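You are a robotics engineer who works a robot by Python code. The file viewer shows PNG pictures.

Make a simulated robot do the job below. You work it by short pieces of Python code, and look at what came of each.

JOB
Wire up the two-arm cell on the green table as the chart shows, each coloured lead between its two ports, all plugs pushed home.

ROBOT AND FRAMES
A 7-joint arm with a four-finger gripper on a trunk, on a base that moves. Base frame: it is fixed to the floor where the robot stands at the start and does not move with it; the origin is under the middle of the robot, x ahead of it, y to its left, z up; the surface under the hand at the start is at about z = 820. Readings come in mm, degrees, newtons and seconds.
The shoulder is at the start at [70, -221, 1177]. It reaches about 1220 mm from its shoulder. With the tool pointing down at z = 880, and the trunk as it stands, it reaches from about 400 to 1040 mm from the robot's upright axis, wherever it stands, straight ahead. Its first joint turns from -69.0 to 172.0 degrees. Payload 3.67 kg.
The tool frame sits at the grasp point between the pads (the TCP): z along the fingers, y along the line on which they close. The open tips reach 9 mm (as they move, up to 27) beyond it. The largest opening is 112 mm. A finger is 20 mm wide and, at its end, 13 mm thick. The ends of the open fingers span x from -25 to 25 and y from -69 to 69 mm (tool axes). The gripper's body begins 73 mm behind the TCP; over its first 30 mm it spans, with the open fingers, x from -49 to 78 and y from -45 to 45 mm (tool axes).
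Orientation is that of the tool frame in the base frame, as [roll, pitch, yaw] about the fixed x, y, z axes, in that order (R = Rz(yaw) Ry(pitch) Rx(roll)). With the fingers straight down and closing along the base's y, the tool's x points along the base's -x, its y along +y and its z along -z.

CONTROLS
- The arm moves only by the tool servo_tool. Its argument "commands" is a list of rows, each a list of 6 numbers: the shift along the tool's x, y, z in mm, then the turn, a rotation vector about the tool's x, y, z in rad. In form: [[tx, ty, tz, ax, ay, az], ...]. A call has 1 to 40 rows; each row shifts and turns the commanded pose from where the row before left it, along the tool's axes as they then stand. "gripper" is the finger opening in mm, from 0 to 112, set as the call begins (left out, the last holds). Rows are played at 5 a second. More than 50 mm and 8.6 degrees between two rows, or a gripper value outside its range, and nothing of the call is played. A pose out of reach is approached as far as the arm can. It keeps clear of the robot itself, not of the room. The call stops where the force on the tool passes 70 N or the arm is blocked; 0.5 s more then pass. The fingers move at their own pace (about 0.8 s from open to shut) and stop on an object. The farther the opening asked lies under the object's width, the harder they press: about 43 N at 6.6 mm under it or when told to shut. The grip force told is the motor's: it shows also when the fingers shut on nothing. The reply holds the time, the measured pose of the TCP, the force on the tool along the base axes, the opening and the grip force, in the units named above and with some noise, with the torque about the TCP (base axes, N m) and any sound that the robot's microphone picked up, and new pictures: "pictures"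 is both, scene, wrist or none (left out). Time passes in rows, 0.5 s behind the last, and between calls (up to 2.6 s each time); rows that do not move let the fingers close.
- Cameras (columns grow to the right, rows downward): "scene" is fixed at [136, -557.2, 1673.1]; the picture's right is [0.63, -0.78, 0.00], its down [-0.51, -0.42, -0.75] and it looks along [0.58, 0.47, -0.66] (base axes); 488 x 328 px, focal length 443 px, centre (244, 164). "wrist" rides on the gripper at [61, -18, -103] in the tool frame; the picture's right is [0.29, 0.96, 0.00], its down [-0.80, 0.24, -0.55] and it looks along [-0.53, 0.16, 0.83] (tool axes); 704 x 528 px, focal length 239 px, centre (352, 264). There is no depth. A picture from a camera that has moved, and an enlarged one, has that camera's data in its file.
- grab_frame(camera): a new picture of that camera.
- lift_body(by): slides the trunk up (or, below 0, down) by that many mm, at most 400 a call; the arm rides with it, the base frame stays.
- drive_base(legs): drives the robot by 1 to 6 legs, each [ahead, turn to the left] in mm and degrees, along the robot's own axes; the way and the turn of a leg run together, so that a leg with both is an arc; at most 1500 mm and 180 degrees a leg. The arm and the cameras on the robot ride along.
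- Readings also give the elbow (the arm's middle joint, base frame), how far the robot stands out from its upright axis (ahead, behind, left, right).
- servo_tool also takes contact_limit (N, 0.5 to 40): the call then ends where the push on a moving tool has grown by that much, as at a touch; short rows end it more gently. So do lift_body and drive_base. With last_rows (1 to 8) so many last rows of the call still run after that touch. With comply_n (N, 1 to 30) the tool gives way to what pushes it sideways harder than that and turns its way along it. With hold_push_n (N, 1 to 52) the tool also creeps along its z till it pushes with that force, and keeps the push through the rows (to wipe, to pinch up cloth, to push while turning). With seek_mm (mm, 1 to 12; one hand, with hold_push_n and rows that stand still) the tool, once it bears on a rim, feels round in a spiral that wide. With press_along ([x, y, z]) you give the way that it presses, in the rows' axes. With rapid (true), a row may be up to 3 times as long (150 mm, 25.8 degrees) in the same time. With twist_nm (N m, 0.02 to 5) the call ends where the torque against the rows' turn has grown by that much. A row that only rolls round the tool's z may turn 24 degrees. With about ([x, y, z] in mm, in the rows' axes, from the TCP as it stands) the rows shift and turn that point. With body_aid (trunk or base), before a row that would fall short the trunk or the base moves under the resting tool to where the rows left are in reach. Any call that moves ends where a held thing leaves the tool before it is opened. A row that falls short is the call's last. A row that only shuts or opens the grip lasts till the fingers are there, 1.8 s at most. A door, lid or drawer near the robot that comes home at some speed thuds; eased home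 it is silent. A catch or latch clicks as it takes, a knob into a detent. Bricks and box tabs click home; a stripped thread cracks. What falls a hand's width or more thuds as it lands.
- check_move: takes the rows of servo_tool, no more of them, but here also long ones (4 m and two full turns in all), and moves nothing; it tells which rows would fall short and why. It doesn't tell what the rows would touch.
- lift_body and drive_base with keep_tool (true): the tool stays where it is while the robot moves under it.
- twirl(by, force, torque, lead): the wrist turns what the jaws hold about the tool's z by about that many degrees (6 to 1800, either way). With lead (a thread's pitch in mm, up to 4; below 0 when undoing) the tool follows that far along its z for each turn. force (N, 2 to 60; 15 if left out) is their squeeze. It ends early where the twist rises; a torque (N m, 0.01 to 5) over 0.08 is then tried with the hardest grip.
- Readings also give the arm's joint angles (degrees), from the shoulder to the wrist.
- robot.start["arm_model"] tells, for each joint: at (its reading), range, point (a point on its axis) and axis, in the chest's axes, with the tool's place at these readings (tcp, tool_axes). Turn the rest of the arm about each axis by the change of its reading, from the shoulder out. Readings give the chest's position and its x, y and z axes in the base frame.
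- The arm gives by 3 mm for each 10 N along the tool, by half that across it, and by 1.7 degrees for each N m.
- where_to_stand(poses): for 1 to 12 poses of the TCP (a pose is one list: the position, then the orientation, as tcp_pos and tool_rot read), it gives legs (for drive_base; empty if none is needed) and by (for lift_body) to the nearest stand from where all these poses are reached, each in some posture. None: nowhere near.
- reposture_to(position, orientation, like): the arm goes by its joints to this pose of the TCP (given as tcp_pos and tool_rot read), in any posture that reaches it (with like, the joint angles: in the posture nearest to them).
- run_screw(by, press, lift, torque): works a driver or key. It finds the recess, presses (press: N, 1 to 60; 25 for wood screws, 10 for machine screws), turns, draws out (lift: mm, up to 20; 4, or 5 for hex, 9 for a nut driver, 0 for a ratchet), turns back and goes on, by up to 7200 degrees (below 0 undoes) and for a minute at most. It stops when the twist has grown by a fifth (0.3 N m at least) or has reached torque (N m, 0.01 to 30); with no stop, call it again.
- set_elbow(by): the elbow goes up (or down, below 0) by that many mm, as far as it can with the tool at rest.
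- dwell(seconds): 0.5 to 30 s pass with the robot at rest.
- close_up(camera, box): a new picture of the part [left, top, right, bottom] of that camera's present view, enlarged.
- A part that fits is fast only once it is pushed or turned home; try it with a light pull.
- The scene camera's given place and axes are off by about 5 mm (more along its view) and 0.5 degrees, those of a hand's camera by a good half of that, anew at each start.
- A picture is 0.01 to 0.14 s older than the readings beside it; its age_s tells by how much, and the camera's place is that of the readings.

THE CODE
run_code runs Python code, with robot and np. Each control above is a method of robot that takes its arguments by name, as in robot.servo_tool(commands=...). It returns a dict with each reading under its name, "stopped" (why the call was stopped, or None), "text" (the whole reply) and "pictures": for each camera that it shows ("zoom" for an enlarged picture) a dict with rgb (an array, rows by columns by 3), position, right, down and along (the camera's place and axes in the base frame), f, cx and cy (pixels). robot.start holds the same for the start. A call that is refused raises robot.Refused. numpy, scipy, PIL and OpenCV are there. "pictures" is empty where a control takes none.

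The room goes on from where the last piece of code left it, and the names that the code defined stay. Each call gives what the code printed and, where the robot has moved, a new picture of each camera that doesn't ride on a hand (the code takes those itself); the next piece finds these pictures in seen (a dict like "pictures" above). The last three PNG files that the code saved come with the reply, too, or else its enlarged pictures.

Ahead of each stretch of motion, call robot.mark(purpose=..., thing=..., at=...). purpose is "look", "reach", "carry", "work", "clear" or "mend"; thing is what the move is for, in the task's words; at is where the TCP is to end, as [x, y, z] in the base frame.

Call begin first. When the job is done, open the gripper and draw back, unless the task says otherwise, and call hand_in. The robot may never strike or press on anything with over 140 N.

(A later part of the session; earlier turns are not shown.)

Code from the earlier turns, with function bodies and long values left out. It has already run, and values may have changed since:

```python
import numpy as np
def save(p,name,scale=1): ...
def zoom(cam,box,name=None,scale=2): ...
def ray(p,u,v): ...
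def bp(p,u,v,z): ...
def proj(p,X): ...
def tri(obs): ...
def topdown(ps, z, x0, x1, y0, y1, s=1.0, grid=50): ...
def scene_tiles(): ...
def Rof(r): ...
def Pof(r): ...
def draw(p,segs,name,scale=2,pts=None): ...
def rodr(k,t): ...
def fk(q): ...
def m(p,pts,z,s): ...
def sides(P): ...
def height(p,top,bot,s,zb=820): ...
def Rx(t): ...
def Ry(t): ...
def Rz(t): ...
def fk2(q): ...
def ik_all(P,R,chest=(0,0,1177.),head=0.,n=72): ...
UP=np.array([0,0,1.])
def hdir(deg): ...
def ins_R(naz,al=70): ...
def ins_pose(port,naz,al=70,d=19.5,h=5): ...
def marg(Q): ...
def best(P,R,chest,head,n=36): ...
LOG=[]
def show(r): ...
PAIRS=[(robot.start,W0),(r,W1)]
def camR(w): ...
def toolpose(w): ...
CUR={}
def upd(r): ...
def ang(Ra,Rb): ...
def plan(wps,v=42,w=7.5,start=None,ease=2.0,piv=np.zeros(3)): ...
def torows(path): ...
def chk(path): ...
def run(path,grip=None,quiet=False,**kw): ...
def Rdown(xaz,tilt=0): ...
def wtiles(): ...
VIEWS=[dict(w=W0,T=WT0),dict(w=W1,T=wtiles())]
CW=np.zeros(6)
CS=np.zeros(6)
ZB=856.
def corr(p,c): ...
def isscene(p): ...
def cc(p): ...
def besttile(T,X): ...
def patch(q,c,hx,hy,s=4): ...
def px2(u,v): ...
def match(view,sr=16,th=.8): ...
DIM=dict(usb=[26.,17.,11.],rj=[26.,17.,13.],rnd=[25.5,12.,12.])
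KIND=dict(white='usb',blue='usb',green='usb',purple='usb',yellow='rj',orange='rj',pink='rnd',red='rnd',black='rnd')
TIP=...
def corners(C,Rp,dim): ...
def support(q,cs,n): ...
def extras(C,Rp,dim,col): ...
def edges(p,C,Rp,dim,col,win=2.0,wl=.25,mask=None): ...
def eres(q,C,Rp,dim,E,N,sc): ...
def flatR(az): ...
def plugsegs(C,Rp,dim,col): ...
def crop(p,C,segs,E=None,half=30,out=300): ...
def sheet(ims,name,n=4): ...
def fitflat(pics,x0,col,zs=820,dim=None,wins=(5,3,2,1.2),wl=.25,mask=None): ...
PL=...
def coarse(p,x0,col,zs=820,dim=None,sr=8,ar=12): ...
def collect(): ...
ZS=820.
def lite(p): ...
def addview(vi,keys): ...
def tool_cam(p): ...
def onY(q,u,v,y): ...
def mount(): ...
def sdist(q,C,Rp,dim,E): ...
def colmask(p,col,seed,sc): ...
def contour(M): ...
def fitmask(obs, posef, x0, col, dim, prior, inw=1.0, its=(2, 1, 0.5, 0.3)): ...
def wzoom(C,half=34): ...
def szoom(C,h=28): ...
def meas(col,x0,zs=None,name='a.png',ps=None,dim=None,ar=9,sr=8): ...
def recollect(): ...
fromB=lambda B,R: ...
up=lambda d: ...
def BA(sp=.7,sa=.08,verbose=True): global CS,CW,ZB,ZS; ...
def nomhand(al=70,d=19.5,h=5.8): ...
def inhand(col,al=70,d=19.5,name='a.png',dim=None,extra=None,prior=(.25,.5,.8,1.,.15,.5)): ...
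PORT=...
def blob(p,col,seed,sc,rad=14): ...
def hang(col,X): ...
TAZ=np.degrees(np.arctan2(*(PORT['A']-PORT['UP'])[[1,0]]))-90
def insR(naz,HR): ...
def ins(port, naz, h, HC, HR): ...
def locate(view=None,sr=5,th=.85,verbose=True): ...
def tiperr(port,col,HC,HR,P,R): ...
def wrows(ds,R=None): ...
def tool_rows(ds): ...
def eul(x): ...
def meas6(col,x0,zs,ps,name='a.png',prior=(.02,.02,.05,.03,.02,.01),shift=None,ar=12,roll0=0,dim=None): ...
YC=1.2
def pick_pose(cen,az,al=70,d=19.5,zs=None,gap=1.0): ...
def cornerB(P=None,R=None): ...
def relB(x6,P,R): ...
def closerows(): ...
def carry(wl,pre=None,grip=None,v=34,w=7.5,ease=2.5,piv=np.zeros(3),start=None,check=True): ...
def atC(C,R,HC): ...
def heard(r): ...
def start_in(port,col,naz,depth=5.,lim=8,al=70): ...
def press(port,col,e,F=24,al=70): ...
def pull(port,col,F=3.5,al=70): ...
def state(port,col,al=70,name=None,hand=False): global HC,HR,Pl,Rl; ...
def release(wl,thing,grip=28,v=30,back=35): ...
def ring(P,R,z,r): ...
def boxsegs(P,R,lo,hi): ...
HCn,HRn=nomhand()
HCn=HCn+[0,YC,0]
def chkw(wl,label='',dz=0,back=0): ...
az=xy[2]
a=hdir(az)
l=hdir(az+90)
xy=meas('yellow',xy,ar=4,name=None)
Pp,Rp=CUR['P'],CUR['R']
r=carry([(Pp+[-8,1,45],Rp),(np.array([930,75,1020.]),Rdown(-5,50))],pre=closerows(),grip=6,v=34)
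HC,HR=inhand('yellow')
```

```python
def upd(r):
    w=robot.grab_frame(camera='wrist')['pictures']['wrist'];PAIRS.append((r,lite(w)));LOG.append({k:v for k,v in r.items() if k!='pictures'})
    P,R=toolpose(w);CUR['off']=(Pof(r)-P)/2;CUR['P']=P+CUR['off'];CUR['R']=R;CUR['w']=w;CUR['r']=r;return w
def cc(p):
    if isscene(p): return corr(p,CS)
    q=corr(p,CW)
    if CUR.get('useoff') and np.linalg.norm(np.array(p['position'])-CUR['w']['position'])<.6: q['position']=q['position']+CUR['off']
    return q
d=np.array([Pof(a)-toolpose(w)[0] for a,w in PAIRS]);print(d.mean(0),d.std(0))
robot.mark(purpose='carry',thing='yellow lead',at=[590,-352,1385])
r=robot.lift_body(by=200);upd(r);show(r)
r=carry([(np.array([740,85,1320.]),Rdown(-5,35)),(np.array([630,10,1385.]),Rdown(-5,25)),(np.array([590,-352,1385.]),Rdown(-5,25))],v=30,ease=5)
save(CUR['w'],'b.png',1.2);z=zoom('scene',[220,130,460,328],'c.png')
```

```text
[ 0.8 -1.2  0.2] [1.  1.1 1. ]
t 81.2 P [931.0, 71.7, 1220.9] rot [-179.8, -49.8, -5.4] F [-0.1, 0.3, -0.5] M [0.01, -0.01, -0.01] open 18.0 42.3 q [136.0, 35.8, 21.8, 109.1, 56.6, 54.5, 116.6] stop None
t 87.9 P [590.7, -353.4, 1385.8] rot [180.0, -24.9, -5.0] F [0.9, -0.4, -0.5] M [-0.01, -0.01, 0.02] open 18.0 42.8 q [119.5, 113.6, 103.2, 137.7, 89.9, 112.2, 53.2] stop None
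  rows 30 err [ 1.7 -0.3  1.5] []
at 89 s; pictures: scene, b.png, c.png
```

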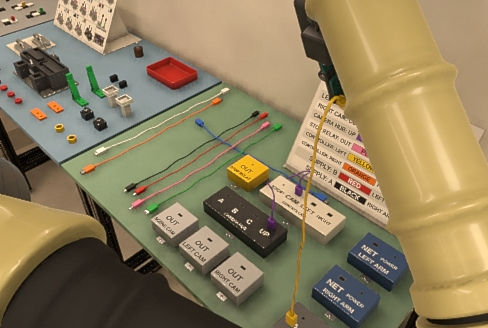

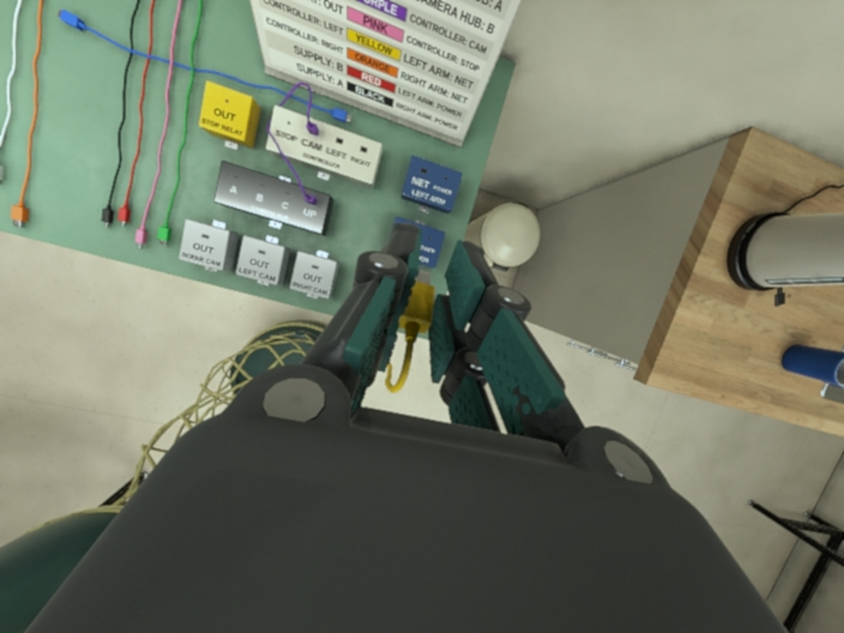

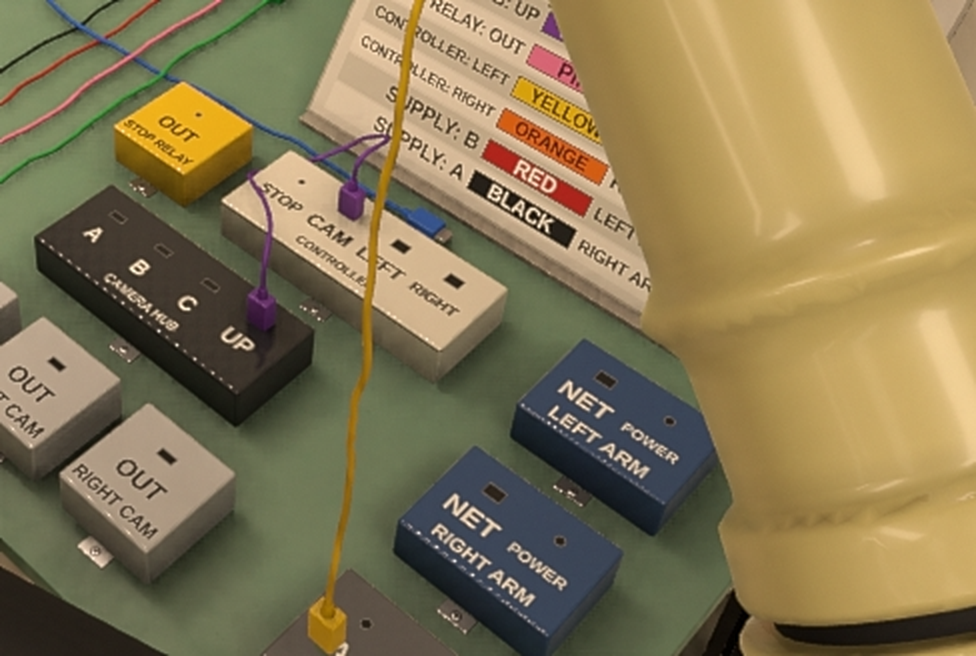

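```python
print(CUR['r']['text'])
wa,wb=VIEWS[6]['w'],VIEWS[7]['w'];print(wa['position'],wb['position'])
print('pole foot',bp(cc(wa),108/1.5,417/1.5,0),bp(cc(wb),73/1.5,463/1.5,0))
w=cc(CUR['w'])
for z_ in (750,850,950): print('desk corners',z_,bp(w,638/1.2,380/1.2,z_),bp(w,750/1.2,128/1.2,z_),bp(w,775/1.2,250/1.2,z_))
print('ball',bp(w,510/1.2,235/1.2,300),bp(w,510/1.2,235/1.2,100))
for l in LOG[-6:]: print(l['elbow'])
save(wa,'a.png',1.2);save(CUR['w'],'b.png',1.5)
```

```text
clock: 87.9
tcp_pos: [590.7, -353.4, 1385.8]
tool_rot: [180.0, -24.9, -5.0]
force: [0.9, -0.4, -0.5]
moment: [-0.01, -0.01, 0.02]
opening: 18.0
gripper_force: 42.8
joint angles: [119.5, 113.6, 103.2, 137.7, 89.9, 112.2, 53.2]
elbow: [278.2, -659.8, 1298.2]
joints allow a turn about the tool's z of: [120.0, -220.0]
trunk travel left (down, up): [-827.0, 13.0]
robot x, y, heading: [-2.2, -1.0, 29.9]
stands out: [377.0, 280.0, 300.0, 796.0]
chest position: [2.0, -0.4, 1378.1]
chest axes: [[0.8675, 0.4974, -0.0001], [-0.4974, 0.8675, 0.001], [0.0006, -0.0008, 1.0]]
[ 685.   -35.3 1479.3] [ 699.6  126.1 1277.5]
pole foot [-1233.8 -1559.9     0. ] [-1224.6 -1564.1     0. ]
desk corners 750 [  407.9 -1149.8   750. ] [ 1167.3 -1256.9   750. ] [  872.2 -1476.9   750. ]
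desk corners 850 [  434.1 -1042.    850. ] [ 1093.4 -1135.    850. ] [  837.2 -1326.    850. ]
desk corners 950 [ 460.4 -934.3  950. ] [ 1019.5 -1013.1   950. ] [  802.2 -1175.1   950. ]
ball [ 837.5 -821.7  300. ] [ 875.7 -902.6  100. ]
[672.8, -183.1, 1318.2]
[677.9, -177.2, 1300.1]
[677.7, -176.1, 1296.8]
[595.9, -250.4, 1465.6]
[599.4, -249.4, 1663.8]
[278.2, -659.8, 1298.2]
at 89 s; pictures: a.png, b.png
```

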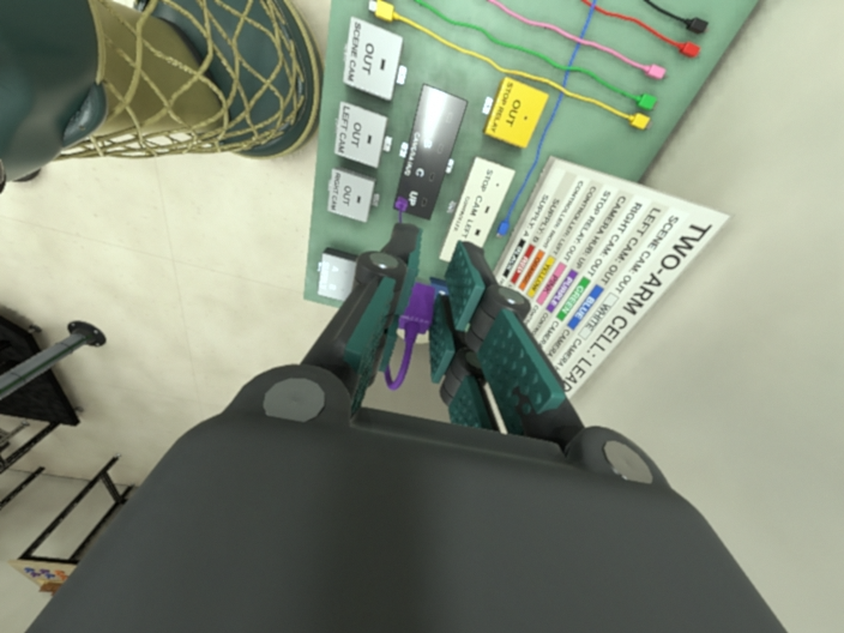

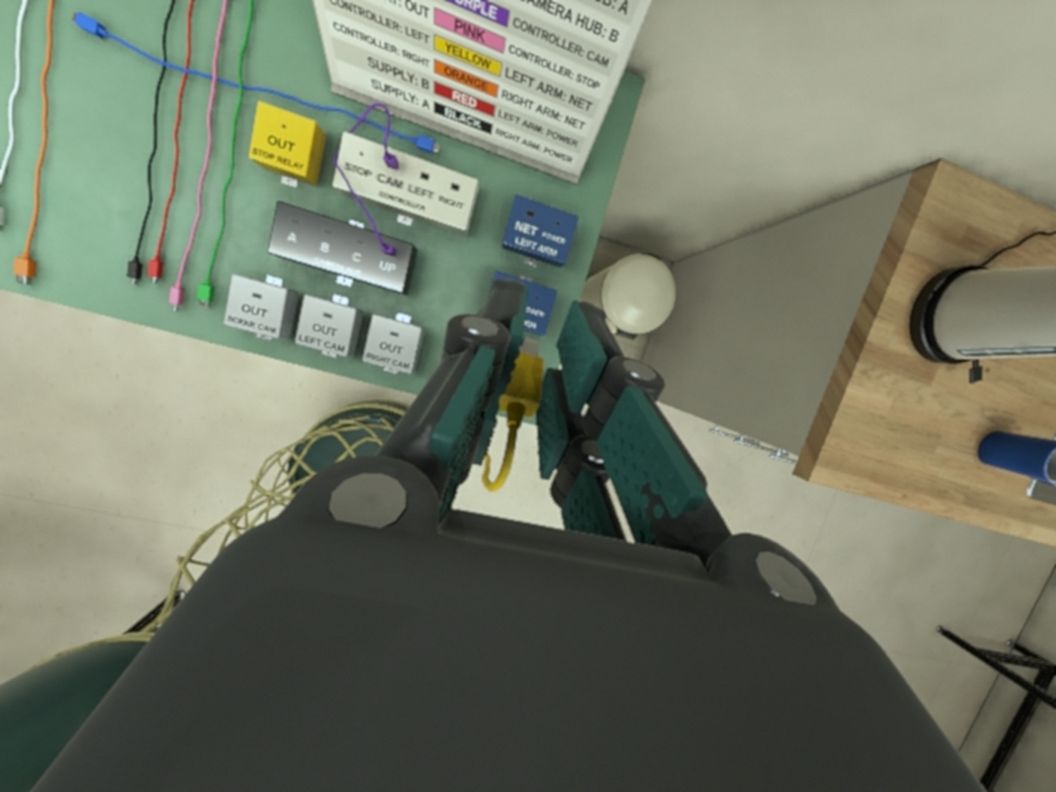

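```python
BIAS=np.array([.8,-1.2,.2])
def upd(r):
    w=robot.grab_frame(camera='wrist')['pictures']['wrist'];PAIRS.append((r,lite(w)));LOG.append({k:v for k,v in r.items() if k!='pictures'})
    P,R=toolpose(w);CUR['off']=(Pof(r)-BIAS-P)*.4;CUR['P']=P+CUR['off'];CUR['R']=R;CUR['w']=w;CUR['r']=r;return w
def cc(p): return corr(p,CS if isscene(p) else CW)
q=cc(z)
for zz_ in(900,920,940,960): print(bp(q,328/2,625/2,zz_))
sheet([crop(zoom('scene',[262,288,322,328]),bp(q,328/2,625/2,930),[],None,35,400)],'a.png',1)
zoom('scene',[270,50,400,160],'b.png',1.5)
Pi,Ri=ins(PORT['left'],180+TAZ,28,HC,HR)
land=[([592,-352,1345],Rdown(-5,25)),([680,-350,1290],Rdown(-5,25)),([830,-340,1170],Rdown(0,25)),([890,-310,1080],Rdown(30,20))]
rest=[([860,-240,1020],Rdown(100,0)),(Pi+[0,-8,35],Rdown(165,-17)),(Pi,Ri)]
chkw(land+rest)
```

```text
[ 526.3 -343.9  900. ]
[ 516.1 -349.4  920. ]
[ 506.  -354.9  940. ]
[ 495.8 -360.3  960. ]
 0 0 every row is in reach
at 89 s; pictures: scene, a.png, b.png
```

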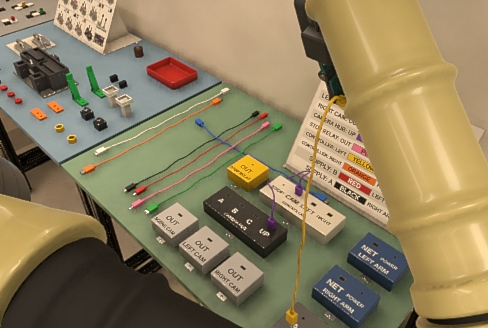

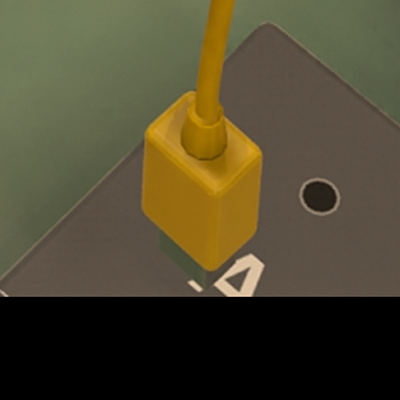

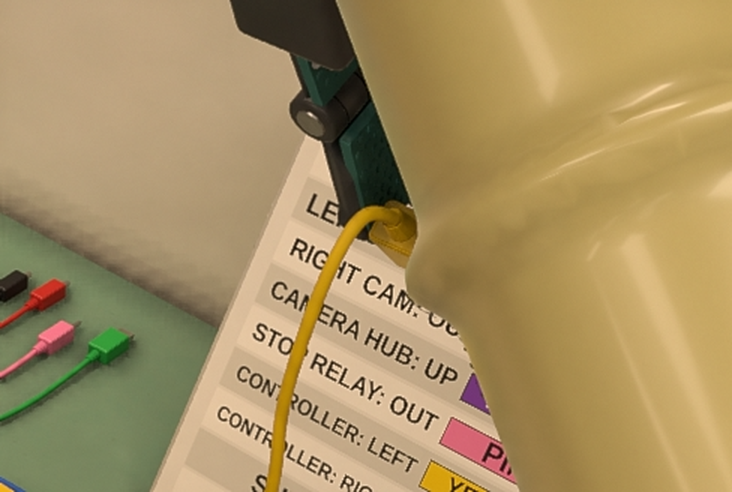

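```python
sc0=cc(robot.start['pictures']['scene'])
print('chart top-left',tri([(sc0,328,64.5),(cc(VIEWS[6]['w']),912/1.5,270/1.5)])[0],'bottom-left',bp(sc0,283,167,ZS+5),'bottom-right',bp(sc0,417,249,ZS+5))
land=[(np.array(p,float),R) for p,R in [([612,-355,1358],Rdown(-5,25)),([700,-350,1318],Rdown(0,25)),([800,-310,1245],Rdown(12,24)),([862,-250,1165],Rdown(25,20))]]
robot.mark(purpose='carry',thing='yellow lead',at=Pi.round().tolist())
r=carry(land,v=22,ease=3)
save(CUR['w'],'b.png',1.2);z=zoom('scene',[240,190,440,328],'c.png')
```

```text
chart top-left [1101.5  -48.6 1088.4] bottom-left [938.8 -33.3 824.2] bottom-right [ 900.1 -451.   824.2]
t 94.1 P [863.2, -252.7, 1167.1] rot [179.9, -19.9, 24.9] F [1.4, 0.1, -0.5] M [0.01, -0.01, 0.01] open 18.0 42.7 q [102.3, 93.1, 77.9, 110.6, 81.1, 72.2, 23.7] stop None
  rows 21 err [ 0.  -1.2  1.6] []
at 94 s; pictures: scene, b.png, c.png
```

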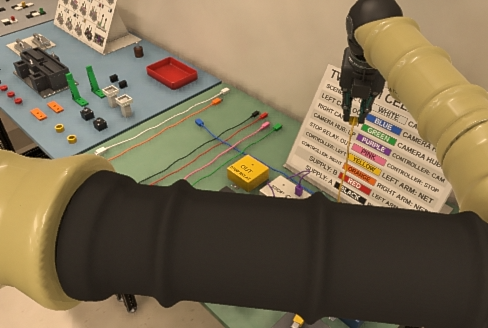

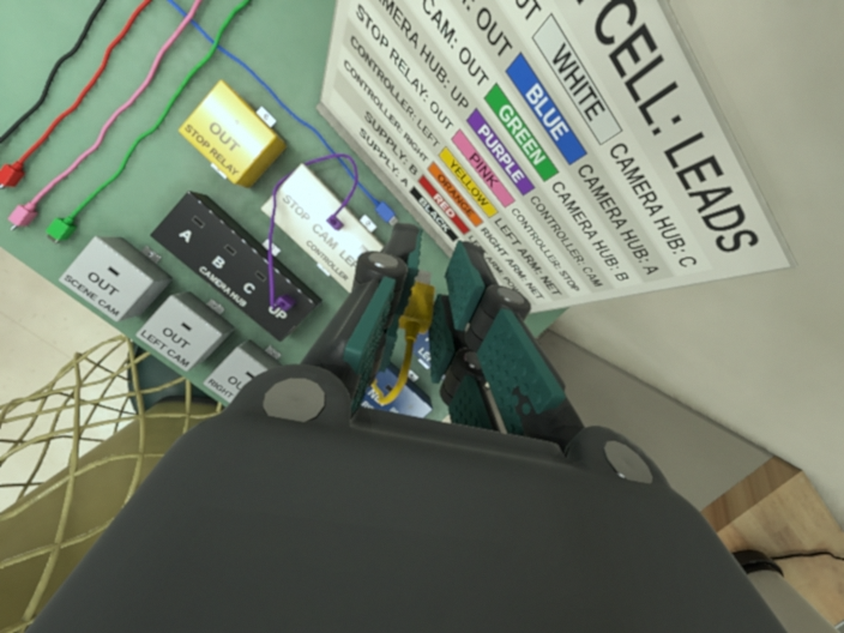

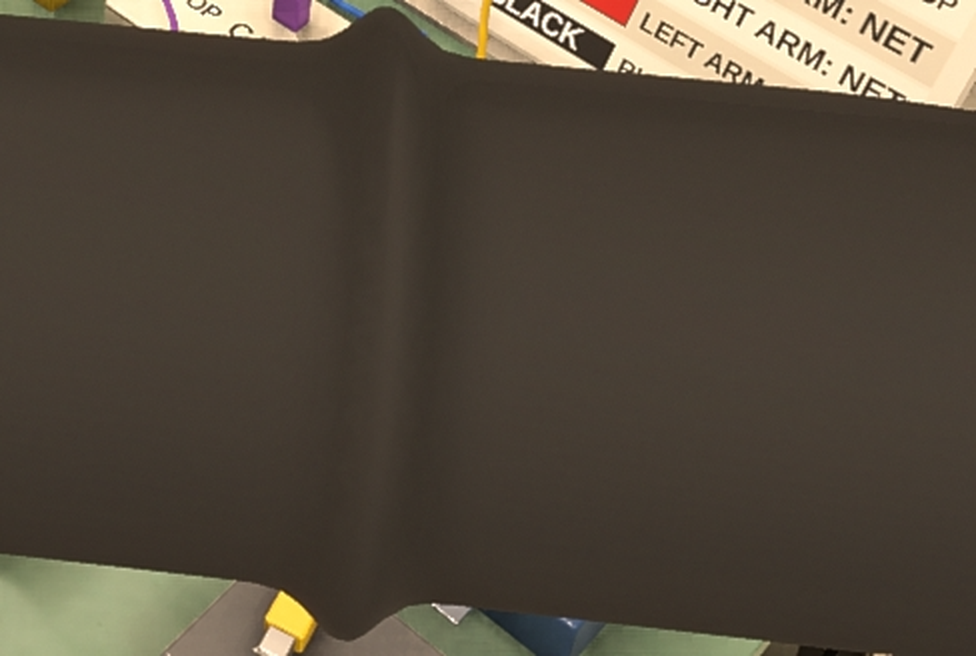

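```python
r=carry([(np.array([838,-232,1065.]),Rdown(70,5)),(np.array([818,-208,985.]),Rdown(140,-12)),(Pi,Ri)],v=28,ease=3)
print(r['elbow'])
save(CUR['w'],'b.png',1.2);z=zoom('scene',[240,150,440,328],'c.png')
port=PORT['left'];col='yellow'
Pl,Rl=locate();HC,HR=inhand(col);tip=tiperr(port,col,HC,HR,Pl,Rl)
```

```text
t 99.1 P [814.1, -196.6, 921.9] rot [179.7, 18.4, 174.5] F [0.5, 0.6, -1.0] M [-0.01, 0.01, -0.03] open 18.5 43.1 q [90.2, 81.9, 60.4, 111.5, 58.0, 57.1, -101.9] stop None
  rows 24 err [ 0.3  0.3 -2.1] []
[514.0, -548.9, 1358.7]
locate ['relay', 'stop', 'right', 'lanet', 't1', 't2', 't3', 't6', 't21', 't24'] shift [0.69, 0.84, 0.41] rot [0.06, -0.02, 0.1] med 0.05
in hand: along,lat,up,roll,pitch,yaw [-0.84, -0.8, -0.26, 0.32, 2.45, 0.05] res 0.06
tip-port (table axes) [1.34, 1.4, 12.39] axis lean [0.8, 0.2] n az 179.9
at 99 s; pictures: scene, b.png, c.png, a.png
```

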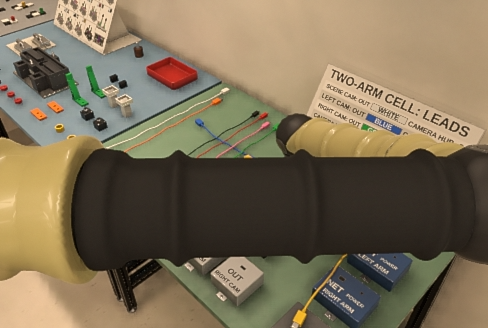

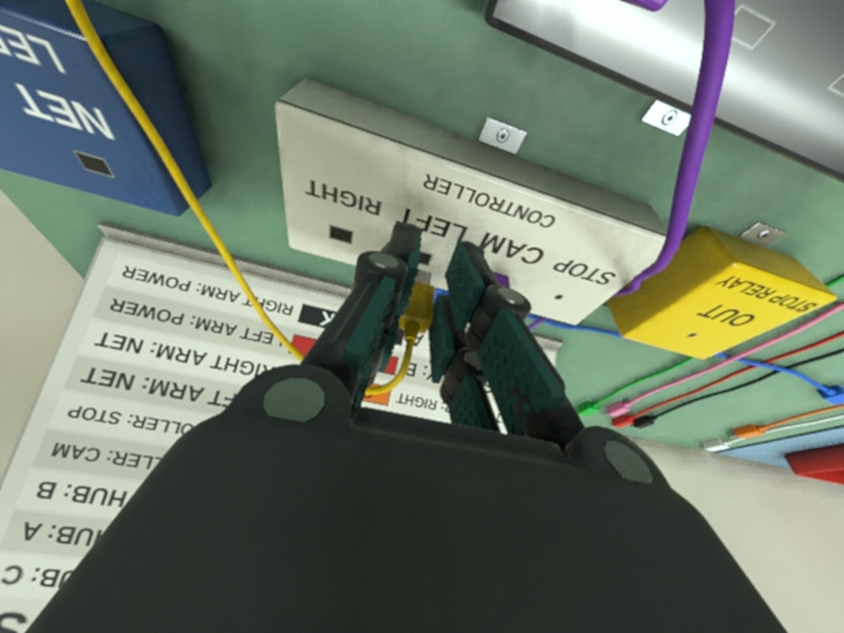

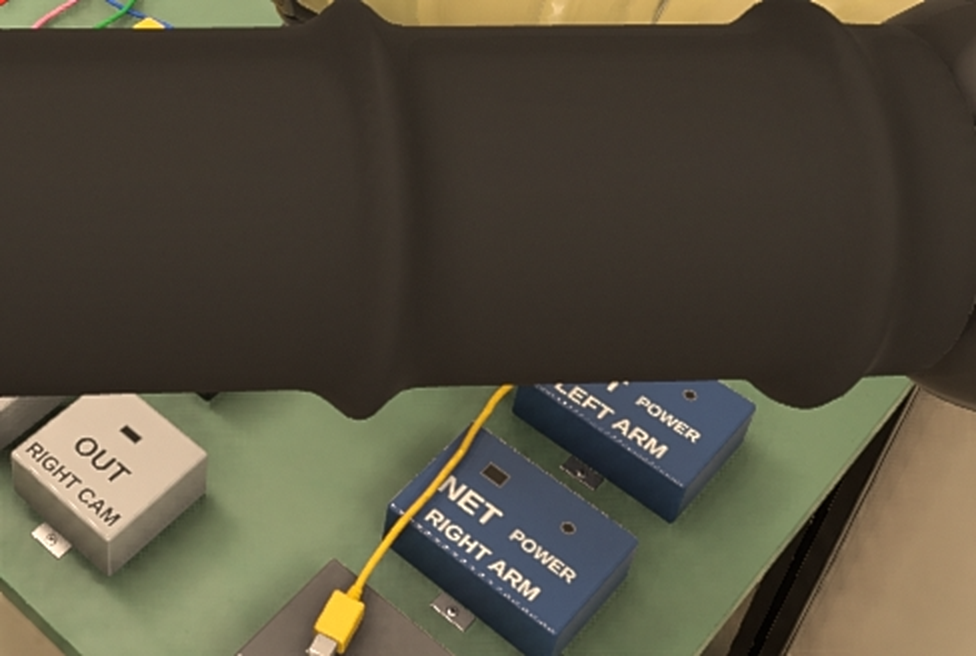

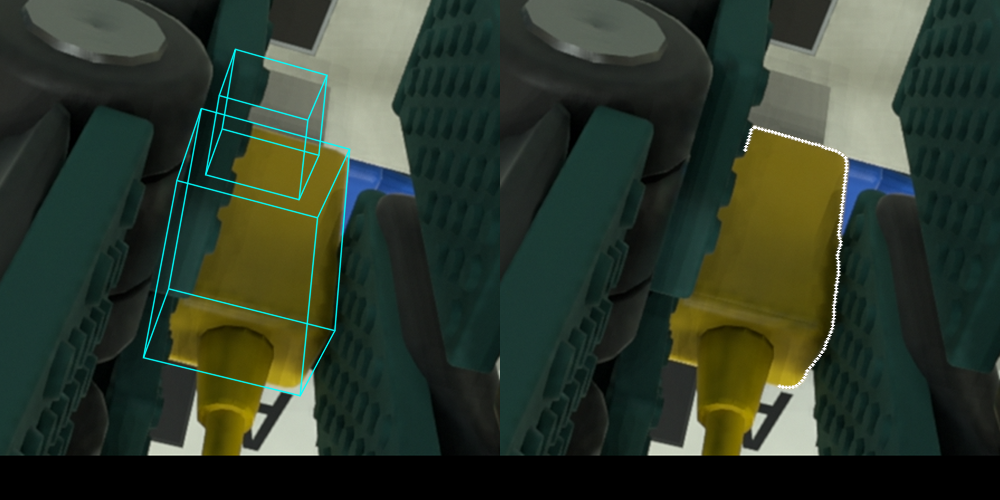

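```python
KC=.42
def press(port,col,e,F=24,al=70):
    rem=e[2]+TIP[col][0];tot=rem+(F-max(0,CUR['r']['force'][2]))*KC;n=int(np.ceil(tot/1.8))
    f=np.array(CUR['r']['force']);lat=np.clip(f[:2]*.2,-.8,.8)
    r=robot.servo_tool(commands=wrows([[lat[0]/n,lat[1]/n,-tot/n]]*n),contact_limit=min(40,F+10));upd(r);print('press F',r['force'],'M',r['moment'],r['stopped'],heard(r))
    return state(port,col,al),r
def pull(port,col,F=3.,al=70):
    tot=(CUR['r']['force'][2]+F)*KC
    r=robot.servo_tool(commands=wrows([[0,0,tot*.45],[0,0,tot*.35],[0,0,tot*.2],[0,0,0],[0,0,0]]));upd(r);print('pull F',r['mean force'],heard(r))
    return state(port,col,al),r
robot.mark(purpose='work',thing='yellow plug into CONTROLLER: LEFT',at=ins(port,180+TAZ,0,HC,HR)[0].round().tolist())
e,r=start_in(port,col,180+TAZ,depth=8)
if e[2]<-4:
    e,r=press(port,col,e)
save(zoom('wrist',[290,150,430,290]),'c.png',1.2)
```

```text
start F [2.6, 0.1, 3.2] None []
tip-port (table axes) [0.86, -0.18, -6.73] axis lean [-0.1, 0.0] n az 179.9
press F [-2.1, -4.3, 21.5] M [-0.27, -0.57, -0.13] None ['heard: snap']
tip-port (table axes) [0.97, -0.08, -14.04] axis lean [0.9, -0.3] n az 179.8
at 104 s; pictures: scene, c.png
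```

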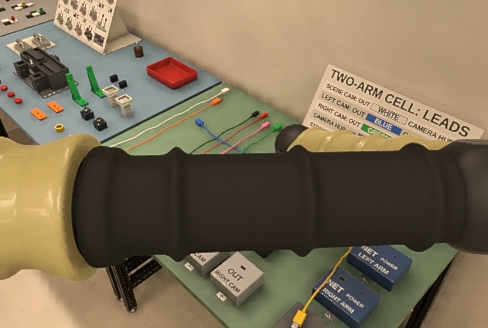

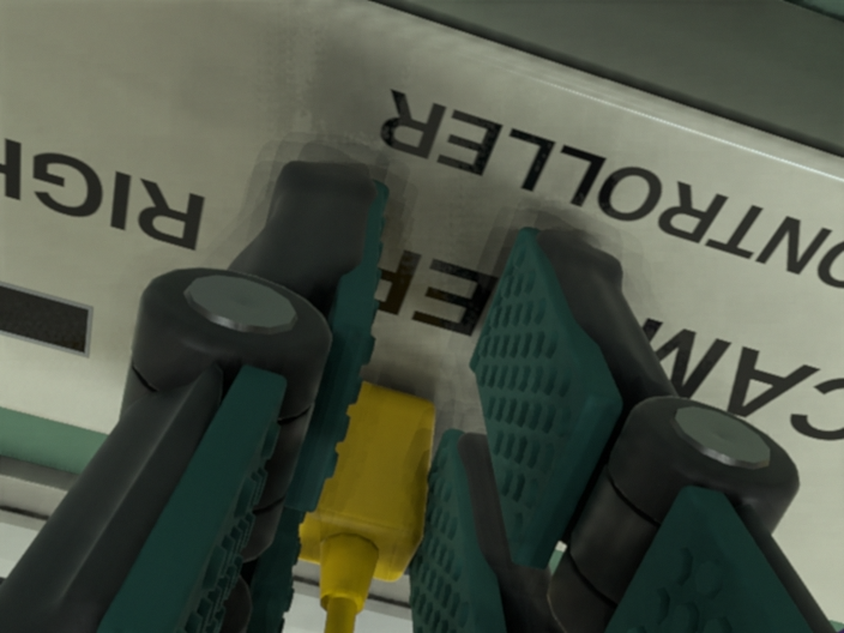

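```python
e,r=pull(port,col)
C=np.array([558,-347,865.]);xy=meas('yellow',(558,-347,176),zs=ZB,ps=[szoom(C,20)],ar=12)
az=xy[2];a=hdir(az);Pp,Rp=pick_pose(xy,az,zs=ZB)
wl=[(np.array([750,-225,1010.]),Rdown(176,-5)),(np.array([650,-320,990.]),Rdown(az,45)),(Pp-22*a+45*UP,Rdown(az,68)),(Pp-12*a+22*UP,Rp)]
In=ins(PORT['lanet'],180+TAZ,28,HC,HR)
chkw([(CUR['P']-35*CUR['R'][:,2],CUR['R'])]+wl+[(Pp,Rp),(Pp+[20,0,60],Rp),([740,-375,980],Rdown(175,10)),In])
```

```text
pull F [0.62, 0.58, -0.03] []
tip-port (table axes) [0.84, -0.06, -13.87] axis lean [-0.0, -0.2] n az 180.0
yellow [ 553.9 -346.3  187.2] res 0.27 cornerB rel: d 321.0 lat -109.8 h 18.4
 0 0 every row is in reach
at 105 s; pictures: scene, a.png
```

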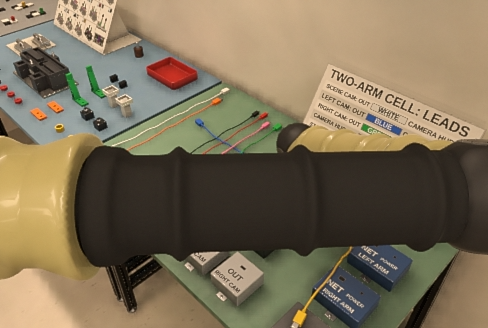

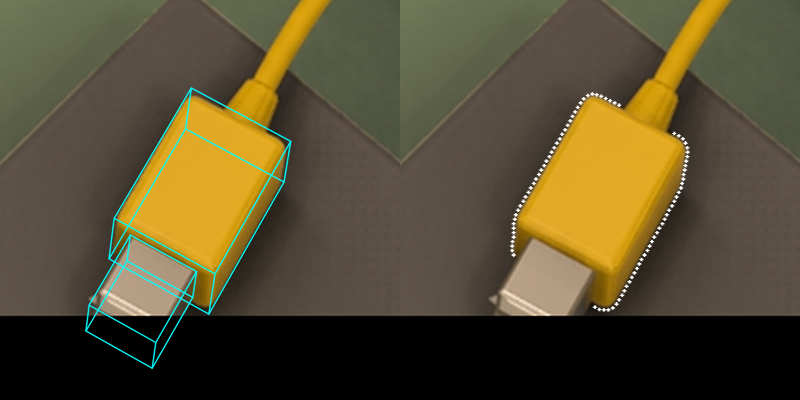

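```python
def pull(port,col,F=3.,al=70):
    for i in range(3):
        f0=CUR['r'].get('mean force',CUR['r']['force'])[2]
        tot=(f0+F)*(.45 if f0>5 else .42)
        rows=[[0,0,tot*.45],[0,0,tot*.35],[0,0,tot*.2]] if tot>3 else [[0,0,tot]]
        r=robot.servo_tool(commands=wrows(rows+[[0,0,0]]*2));upd(r);print('pull F',r['mean force'],heard(r))
        if r['mean force'][2]<-1.5: break
    return state(port,col,al),r
e,r=pull(port,col)
assert e[2]<-13.4
P,R=CUR['P'],CUR['R']
robot.mark(purpose='reach',thing='yellow lead, second plug',at=Pp.round().tolist())
r=carry([(P-40*R[:,2],R)]+wl,pre=wrows([[0,0,-.8],[0,0,0]]),grip=28,v=32,ease=3)
print(r['elbow'])
save(CUR['w'],'b.png',1.2);z=zoom('scene',[240,150,440,328],'c.png')
xy=meas('yellow',xy,zs=ZB,ar=6)
```

```text
pull F [-1.38, 1.97, -3.75] []
tip-port (table axes) [0.81, -0.08, -13.85] axis lean [-0.4, -0.0] n az 180.1
t 111.0 P [590.3, -345.3, 916.8] rot [-179.9, -69.8, -173.2] F [-0.4, 0.1, -0.5] M [-0.03, -0.01, 0.02] open 28.1 0.0 q [81.9, 78.8, 52.9, 92.4, 123.0, 105.8, -152.1] stop None
  rows 21 err [ 0.1 -0.5  1.8] []
[529.9, -530.9, 1336.8]
yellow [ 551.2 -346.9  187.4] res 0.09 cornerB rel: d 34.2 lat 0.3 h 24.8
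at 111 s; pictures: scene, b.png, c.png, a.png
```

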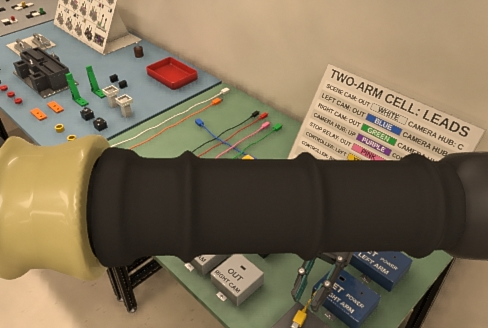

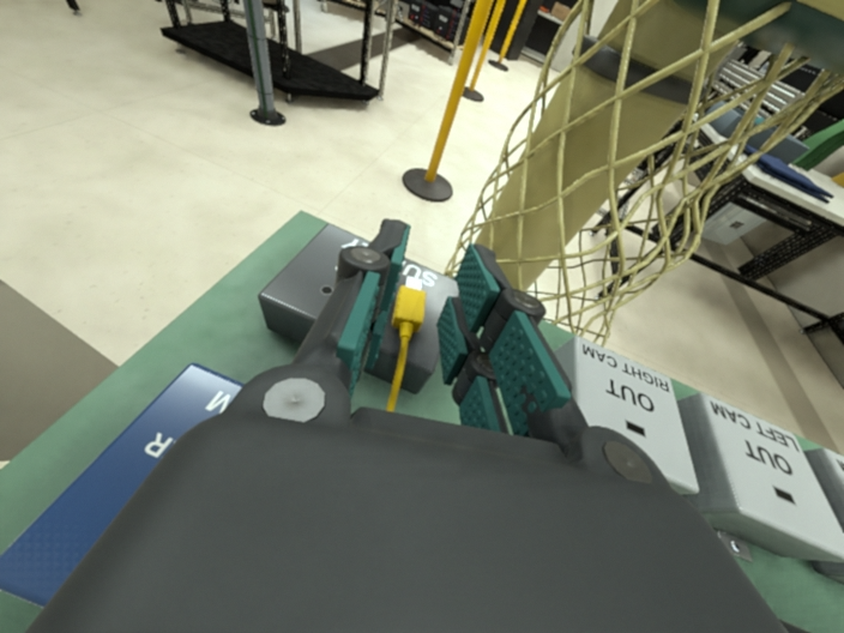

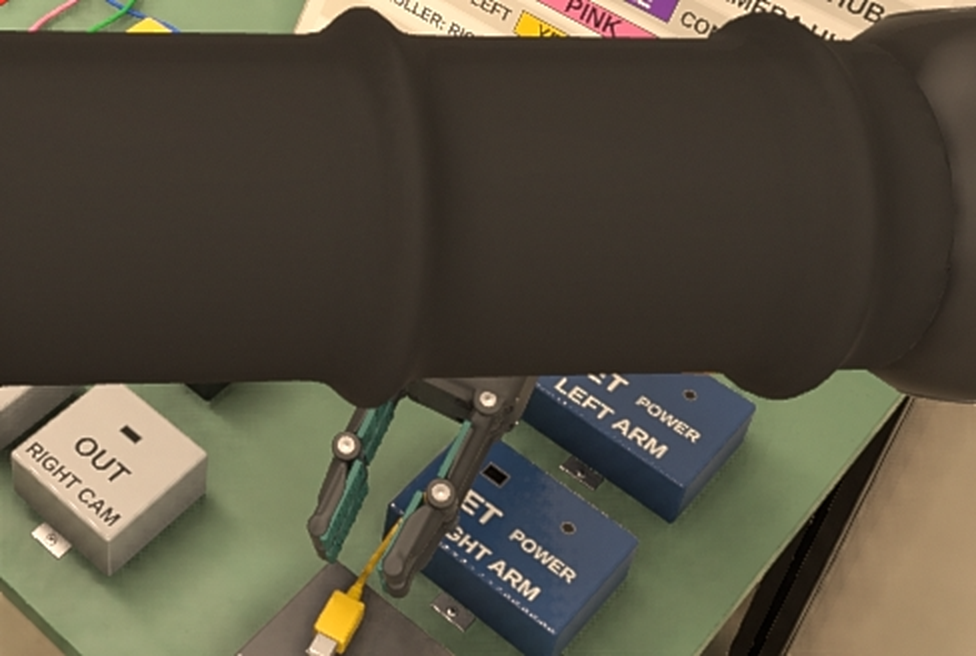

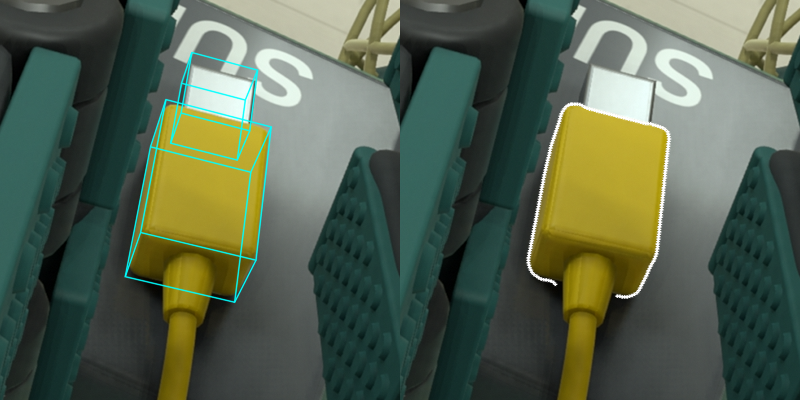

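```python
def premeas(col,x0,zs,name='a.png',ar=6,sr=8,dim=None):
    global Pl,Rl
    dim=dim or DIM[KIND[col]]
    Pl,Rl=locate();Pw,Rw=toolpose(CUR['w'])
    if np.linalg.norm(Pl-Pw)<1e-3: Pl=CUR['P'].copy()
    C=np.r_[x0[:2],zs+dim[2]/2];p=wzoom(C);Rd=Rl@Rw.T
    q=cc(p);q['position']=Pl+Rd@(q['position']-Pw)
    for k in('right','down','along'): q[k]=Rd@q[k]
    x1,s=coarse(p,x0,col,zs,dim,ar=ar,sr=sr);C=np.r_[x1[:2],C[2]];q0=cc(p)
    E=contour(colmask(p,col,proj(q0,C),q['f']/((C-q['position'])@q['along'])))
    pf=lambda x:(np.r_[x[:2],C[2]+x[3]],flatR(x[2]))
    x,sel,e=fitmask([(q,E)],pf,np.r_[x1,0],col,dim,np.array([.02,.02,.02,.4]),inw=.6);Cc,Rp=pf(x);Cv=Pw+Rd.T@(Cc-Pl)
    if name: sheet([crop(p,Cv,plugsegs(Cv,Rd.T@Rp,dim,col),None,32,400),crop(p,Cv,[],sel[0][1][::2],32,400)],name,2)
    b=Rp.T@(cornerB(Pl,Rl)-Cc);print(col,x,'res',round(e,2),'corner B: d',round(13.2-b[0],1),'lat',round(b[1],1),'h',round(b[2]+dim[2]/2,1))
    return x
def descend(x,zs,al=70,d=19.5,lat=0,via=None):
    az=x[2];a=hdir(az);Pp,Rp=pick_pose(x,az,al,d,zs=zs+(x[3] if len(x)>3 else 0),gap=.6);Pp=Pp+lat*hdir(az+90)
    wl=([(Pp-via[0]*a+via[1]*UP,Rp)] if via else [])+[(Pp+2*UP,Rp)]
    path=plan(wl,v=4.8,ease=.8,start=(Pl,Rl))+plan([(Pp-2.5*UP,Rp)],v=.9,ease=0,start=wl[-1])[1:]
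    r=robot.servo_tool(commands=torows(path),contact_limit=3);upd(r);show(r);return r
x=premeas('yellow',xy,ZB)
r=descend(x,ZB)
x=premeas('yellow',x[:3],ZB,name='b.png')
```

```text
locate ['lcam', 'rcam', 't16', 't19'] shift [1.51, 0.88, -0.85] rot [0.0, -0.0, 0.11] med 0.06
yellow [ 553.9 -346.1  187.4    0.6] res 0.04 corner B: d 32.9 lat -0.2 h 23.0
t 113.7 P [575.3, -346.2, 892.3] rot [180.0, -70.0, -172.4] F [0.3, 0.4, -0.1] M [0.02, -0.01, -0.02] open 28.1 0.1 q [79.8, 77.4, 51.7, 91.4, 122.9, 103.4, -154.3] stop stopped in row 11: the force on the tool changed by as much as was asked; the commanded pose now lies on the row's line, as far along as the tool got
locate ['rcam', 't15', 't19'] shift [1.4, 0.95, -0.7] rot [-0.0, 0.04, 0.02] med 0.06
yellow [ 554.3 -346.8  187.3    0.6] res 0.04 corner B: d 19.3 lat -1.2 h 0.8
at 114 s; pictures: scene, a.png, b.png
```

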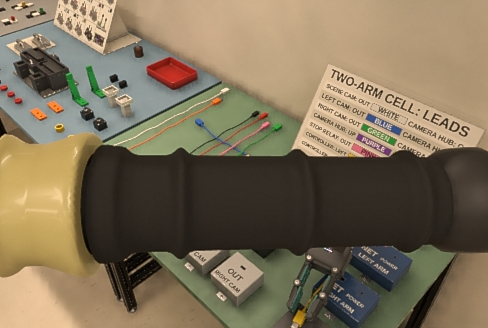

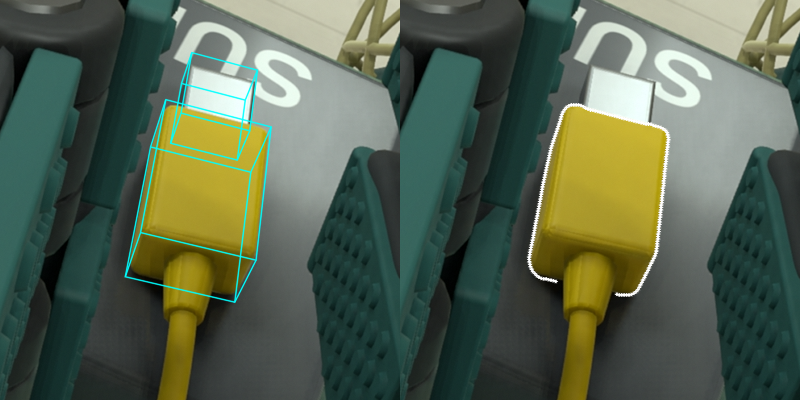

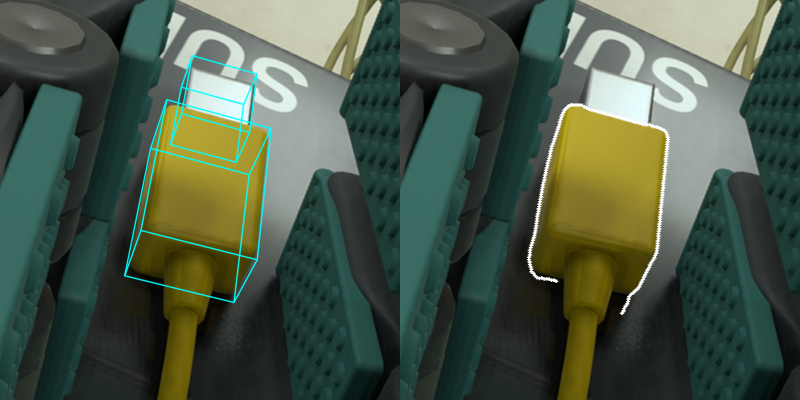

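```python
def inhand(col,al=70,d=19.5,name='a.png',dim=None,prior=(.25,.5,.8,1.,.45,.5),x0=None):
    dim=dim or DIM[KIND[col]];C0,R0=nomhand(al,d);C0=C0+[0,YC-.2,0]
    p=zoom('wrist',[300,190,410,290]);q=tool_cam(p)
    sc=q['f']/((C0-q['position'])@q['along']);E=contour(colmask(p,col,proj(q,C0+R0@[-3,-dim[1]/2+4,6]),sc))
    pf=lambda x:(C0+R0@x[:3],R0@eul(x[3:]))
    uvc=proj(q,C0+R0@[0,0,6]);ax=proj(q,C0+R0@[10,0,6])-uvc;nn=np.array([ax[1],-ax[0]])/np.linalg.norm(ax)
    if nn[0]>0: nn=-nn
    E=E[(E-uvc)@nn<(dim[1]/2-5.5 if dim[1]>15 else -1.5)*sc]
    x,sel,e=fitmask([(q,E)],pf,np.zeros(6) if x0 is None else x0,col,dim,np.array(prior))
    C,Rp=pf(x);P,R=toolpose(p)
    if name: sheet([crop(p,P+R@C,plugsegs(P+R@C,R@Rp,dim,col),None,28,400),crop(p,P+R@C,[],sel[0][1][::2],28,400)],name,2)
    print('in hand: along,lat,up,roll,pitch,yaw',x.round(2).tolist(),'res',round(e,2));return C,Rp
HC,HR=HCn.copy(),HRn.copy()
port=PORT['lanet'];Pi,Ri=ins(port,180+TAZ,28,HC,HR);Pp,Rp=CUR['P'],CUR['R']
robot.mark(purpose='carry',thing='yellow lead, second plug',at=Pi.round().tolist())
r=carry([(Pp+[8,0,45],Rdown(186,64)),(np.array([700,-368,1030.]),Rdown(180,22)),(np.array([812,-378,1010.]),Rdown(175,-12)),(Pi,Ri)],pre=closerows(),grip=6,v=32,ease=3)
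save(CUR['w'],'b.png',1.2)
Pl,Rl=locate();HC,HR=inhand(col);tip=tiperr(port,col,HC,HR,Pl,Rl)
```

```text
t 118.6 P [794.9, -375.4, 924.0] rot [180.0, 19.6, 174.5] F [-0.7, -0.1, 0.0] M [0.0, -0.01, 0.0] open 18.1 42.9 q [94.6, 99.5, 57.9, 111.5, 59.0, 53.7, -119.9] stop None
  rows 21 err [-1.   1.   1.3] []
locate ['right', 'lapow', 't3', 't4', 't5', 't6', 't7', 't21', 't22'] shift [0.52, 0.55, 0.16] rot [0.01, 0.08, 0.02] med 0.04
in hand: along,lat,up,roll,pitch,yaw [1.08, 0.15, -0.7, 0.07, 1.28, 0.33] res 0.05
tip-port (table axes) [-0.08, 1.29, 14.72] axis lean [1.0, -0.4] n az 180.2
at 119 s; pictures: scene, b.png, a.png
```

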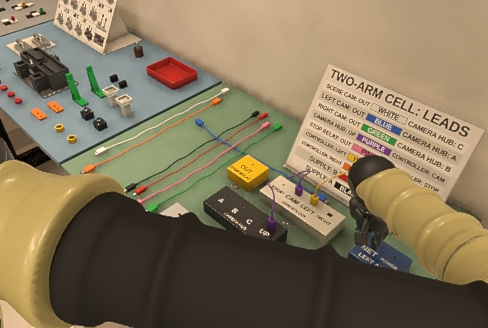

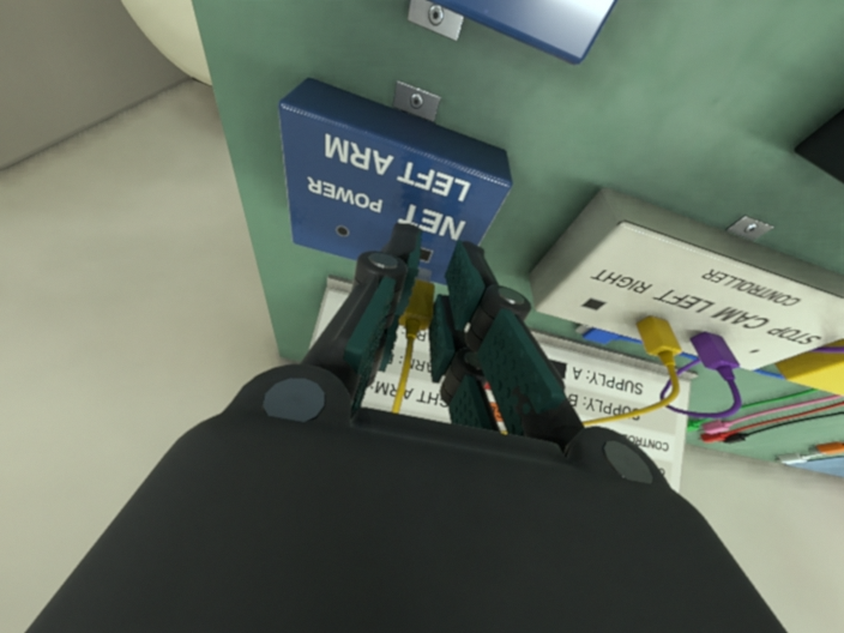

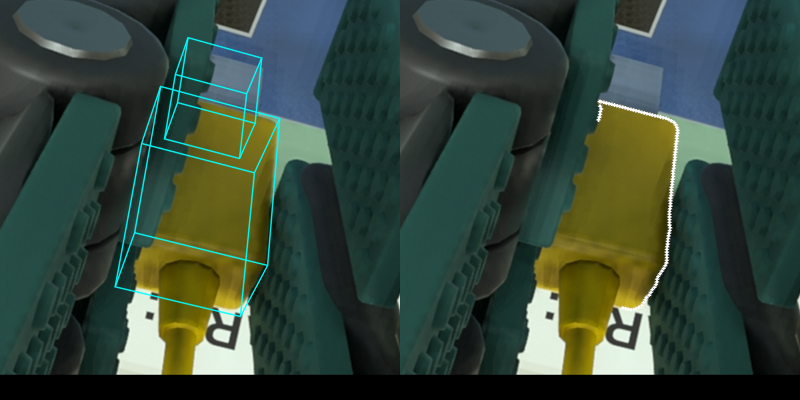

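```python
def plugin(port,col,naz,label,al=70):
    tl=TIP[col][0]
    robot.mark(purpose='work',thing=label,at=ins(port,naz,0,HC,HR)[0].round().tolist())
    e,r=start_in(port,col,naz,depth=tl*.55,al=al)
    if e[2]>-2.8: print('NOT IN');return False
    e,r=press(port,col,e,al=al);z0=e[2];snap=any('snap' in h or 'click' in h for h in heard(r))
    if not snap or z0>-tl+1.3: print('NOT HOME?');return False
    e,r=pull(port,col,al=al)
    ok=e[2]-z0<.7;print('home' if ok else 'ROSE');return ok
HR=HR@eul([0,-.8,0])
ok=plugin(port,col,180+TAZ,'yellow plug into LEFT ARM: NET')
save(zoom('wrist',[290,150,430,290]),'c.png',1.)
```

```text
start F [0.9, 1.2, 2.9] None []
tip-port (table axes) [1.12, -0.19, -7.39] axis lean [0.5, -0.0] n az 179.7
press F [-0.9, -1.1, 22.6] M [-0.14, -0.51, -0.03] None ['heard: snap']
tip-port (table axes) [1.12, -0.52, -14.15] axis lean [1.6, -0.1] n az 179.7
pull F [-0.35, 2.09, -1.34] []
pull F [-0.16, 2.89, -1.7] []
tip-port (table axes) [0.92, -0.51, -13.95] axis lean [0.3, 0.2] n az 179.8
home
at 125 s; pictures: scene, c.png
```

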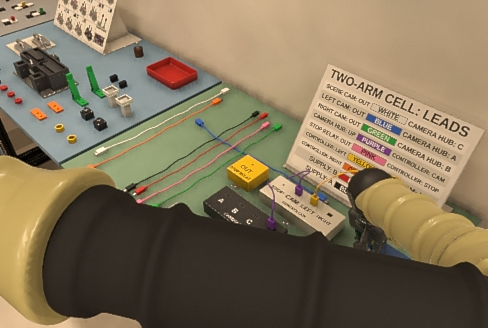

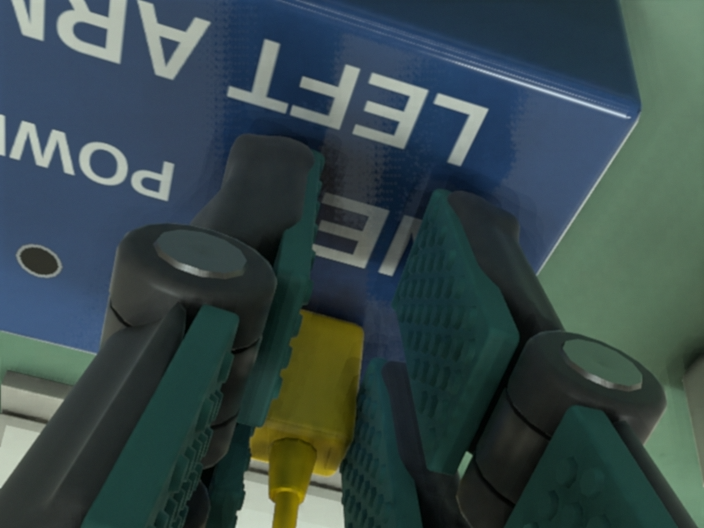

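```python
assert ok
xy=np.array(PL['greenN']);az=xy[2];a=hdir(az);Pp,Rp=pick_pose(xy,az)
P,R=CUR['P'],CUR['R']
wl=[(P-40*R[:,2],R),(np.array([735,-330,1030.]),Rdown(175,-10)),(np.array([690,-80,1085.]),Rdown(176,20)),(np.array([660,115,980.]),Rdown(az,58)),(Pp-22*a+45*UP,Rdown(az,69)),(Pp-12*a+22*UP,Rp)]
Ib=ins(PORT['B'],180+TAZ,24,HCn,HRn)
chkw(wl+[(Pp,Rp),(Pp+[10,0,60],Rp),([680,20,990],Rdown(175,15)),Ib])
robot.mark(purpose='reach',thing='green lead, near plug',at=Pp.round().tolist())
r=carry(wl,pre=wrows([[0,0,-.6],[0,0,0]]),grip=27,v=38,ease=3);print(r['elbow'])
save(CUR['w'],'b.png',1.2);z=zoom('scene',[220,130,440,290],'c.png')
x=premeas('green',xy,ZS)
```

```text
0 0 every row is in reach
t 131.5 P [624.1, 131.2, 874.8] rot [-179.6, -70.0, 176.7] F [0.1, -0.2, -0.3] M [0.01, -0.01, 0.0] open 26.7 0.0 q [70.0, 40.8, 71.2, 75.8, 145.4, 92.0, -127.6] stop None
  rows 26 err [ 1.6 -0.5  0. ] []
[663.2, -237.3, 1224.5]
locate ['scam', 't14', 't17', 't18'] shift [0.99, 0.91, -0.24] rot [0.03, -0.02, -0.02] med 0.03
green [593.  135.  174.6   2.2] res 0.06 corner B: d 28.0 lat -1.4 h 20.6
at 131 s; pictures: scene, b.png, c.png, a.png
```

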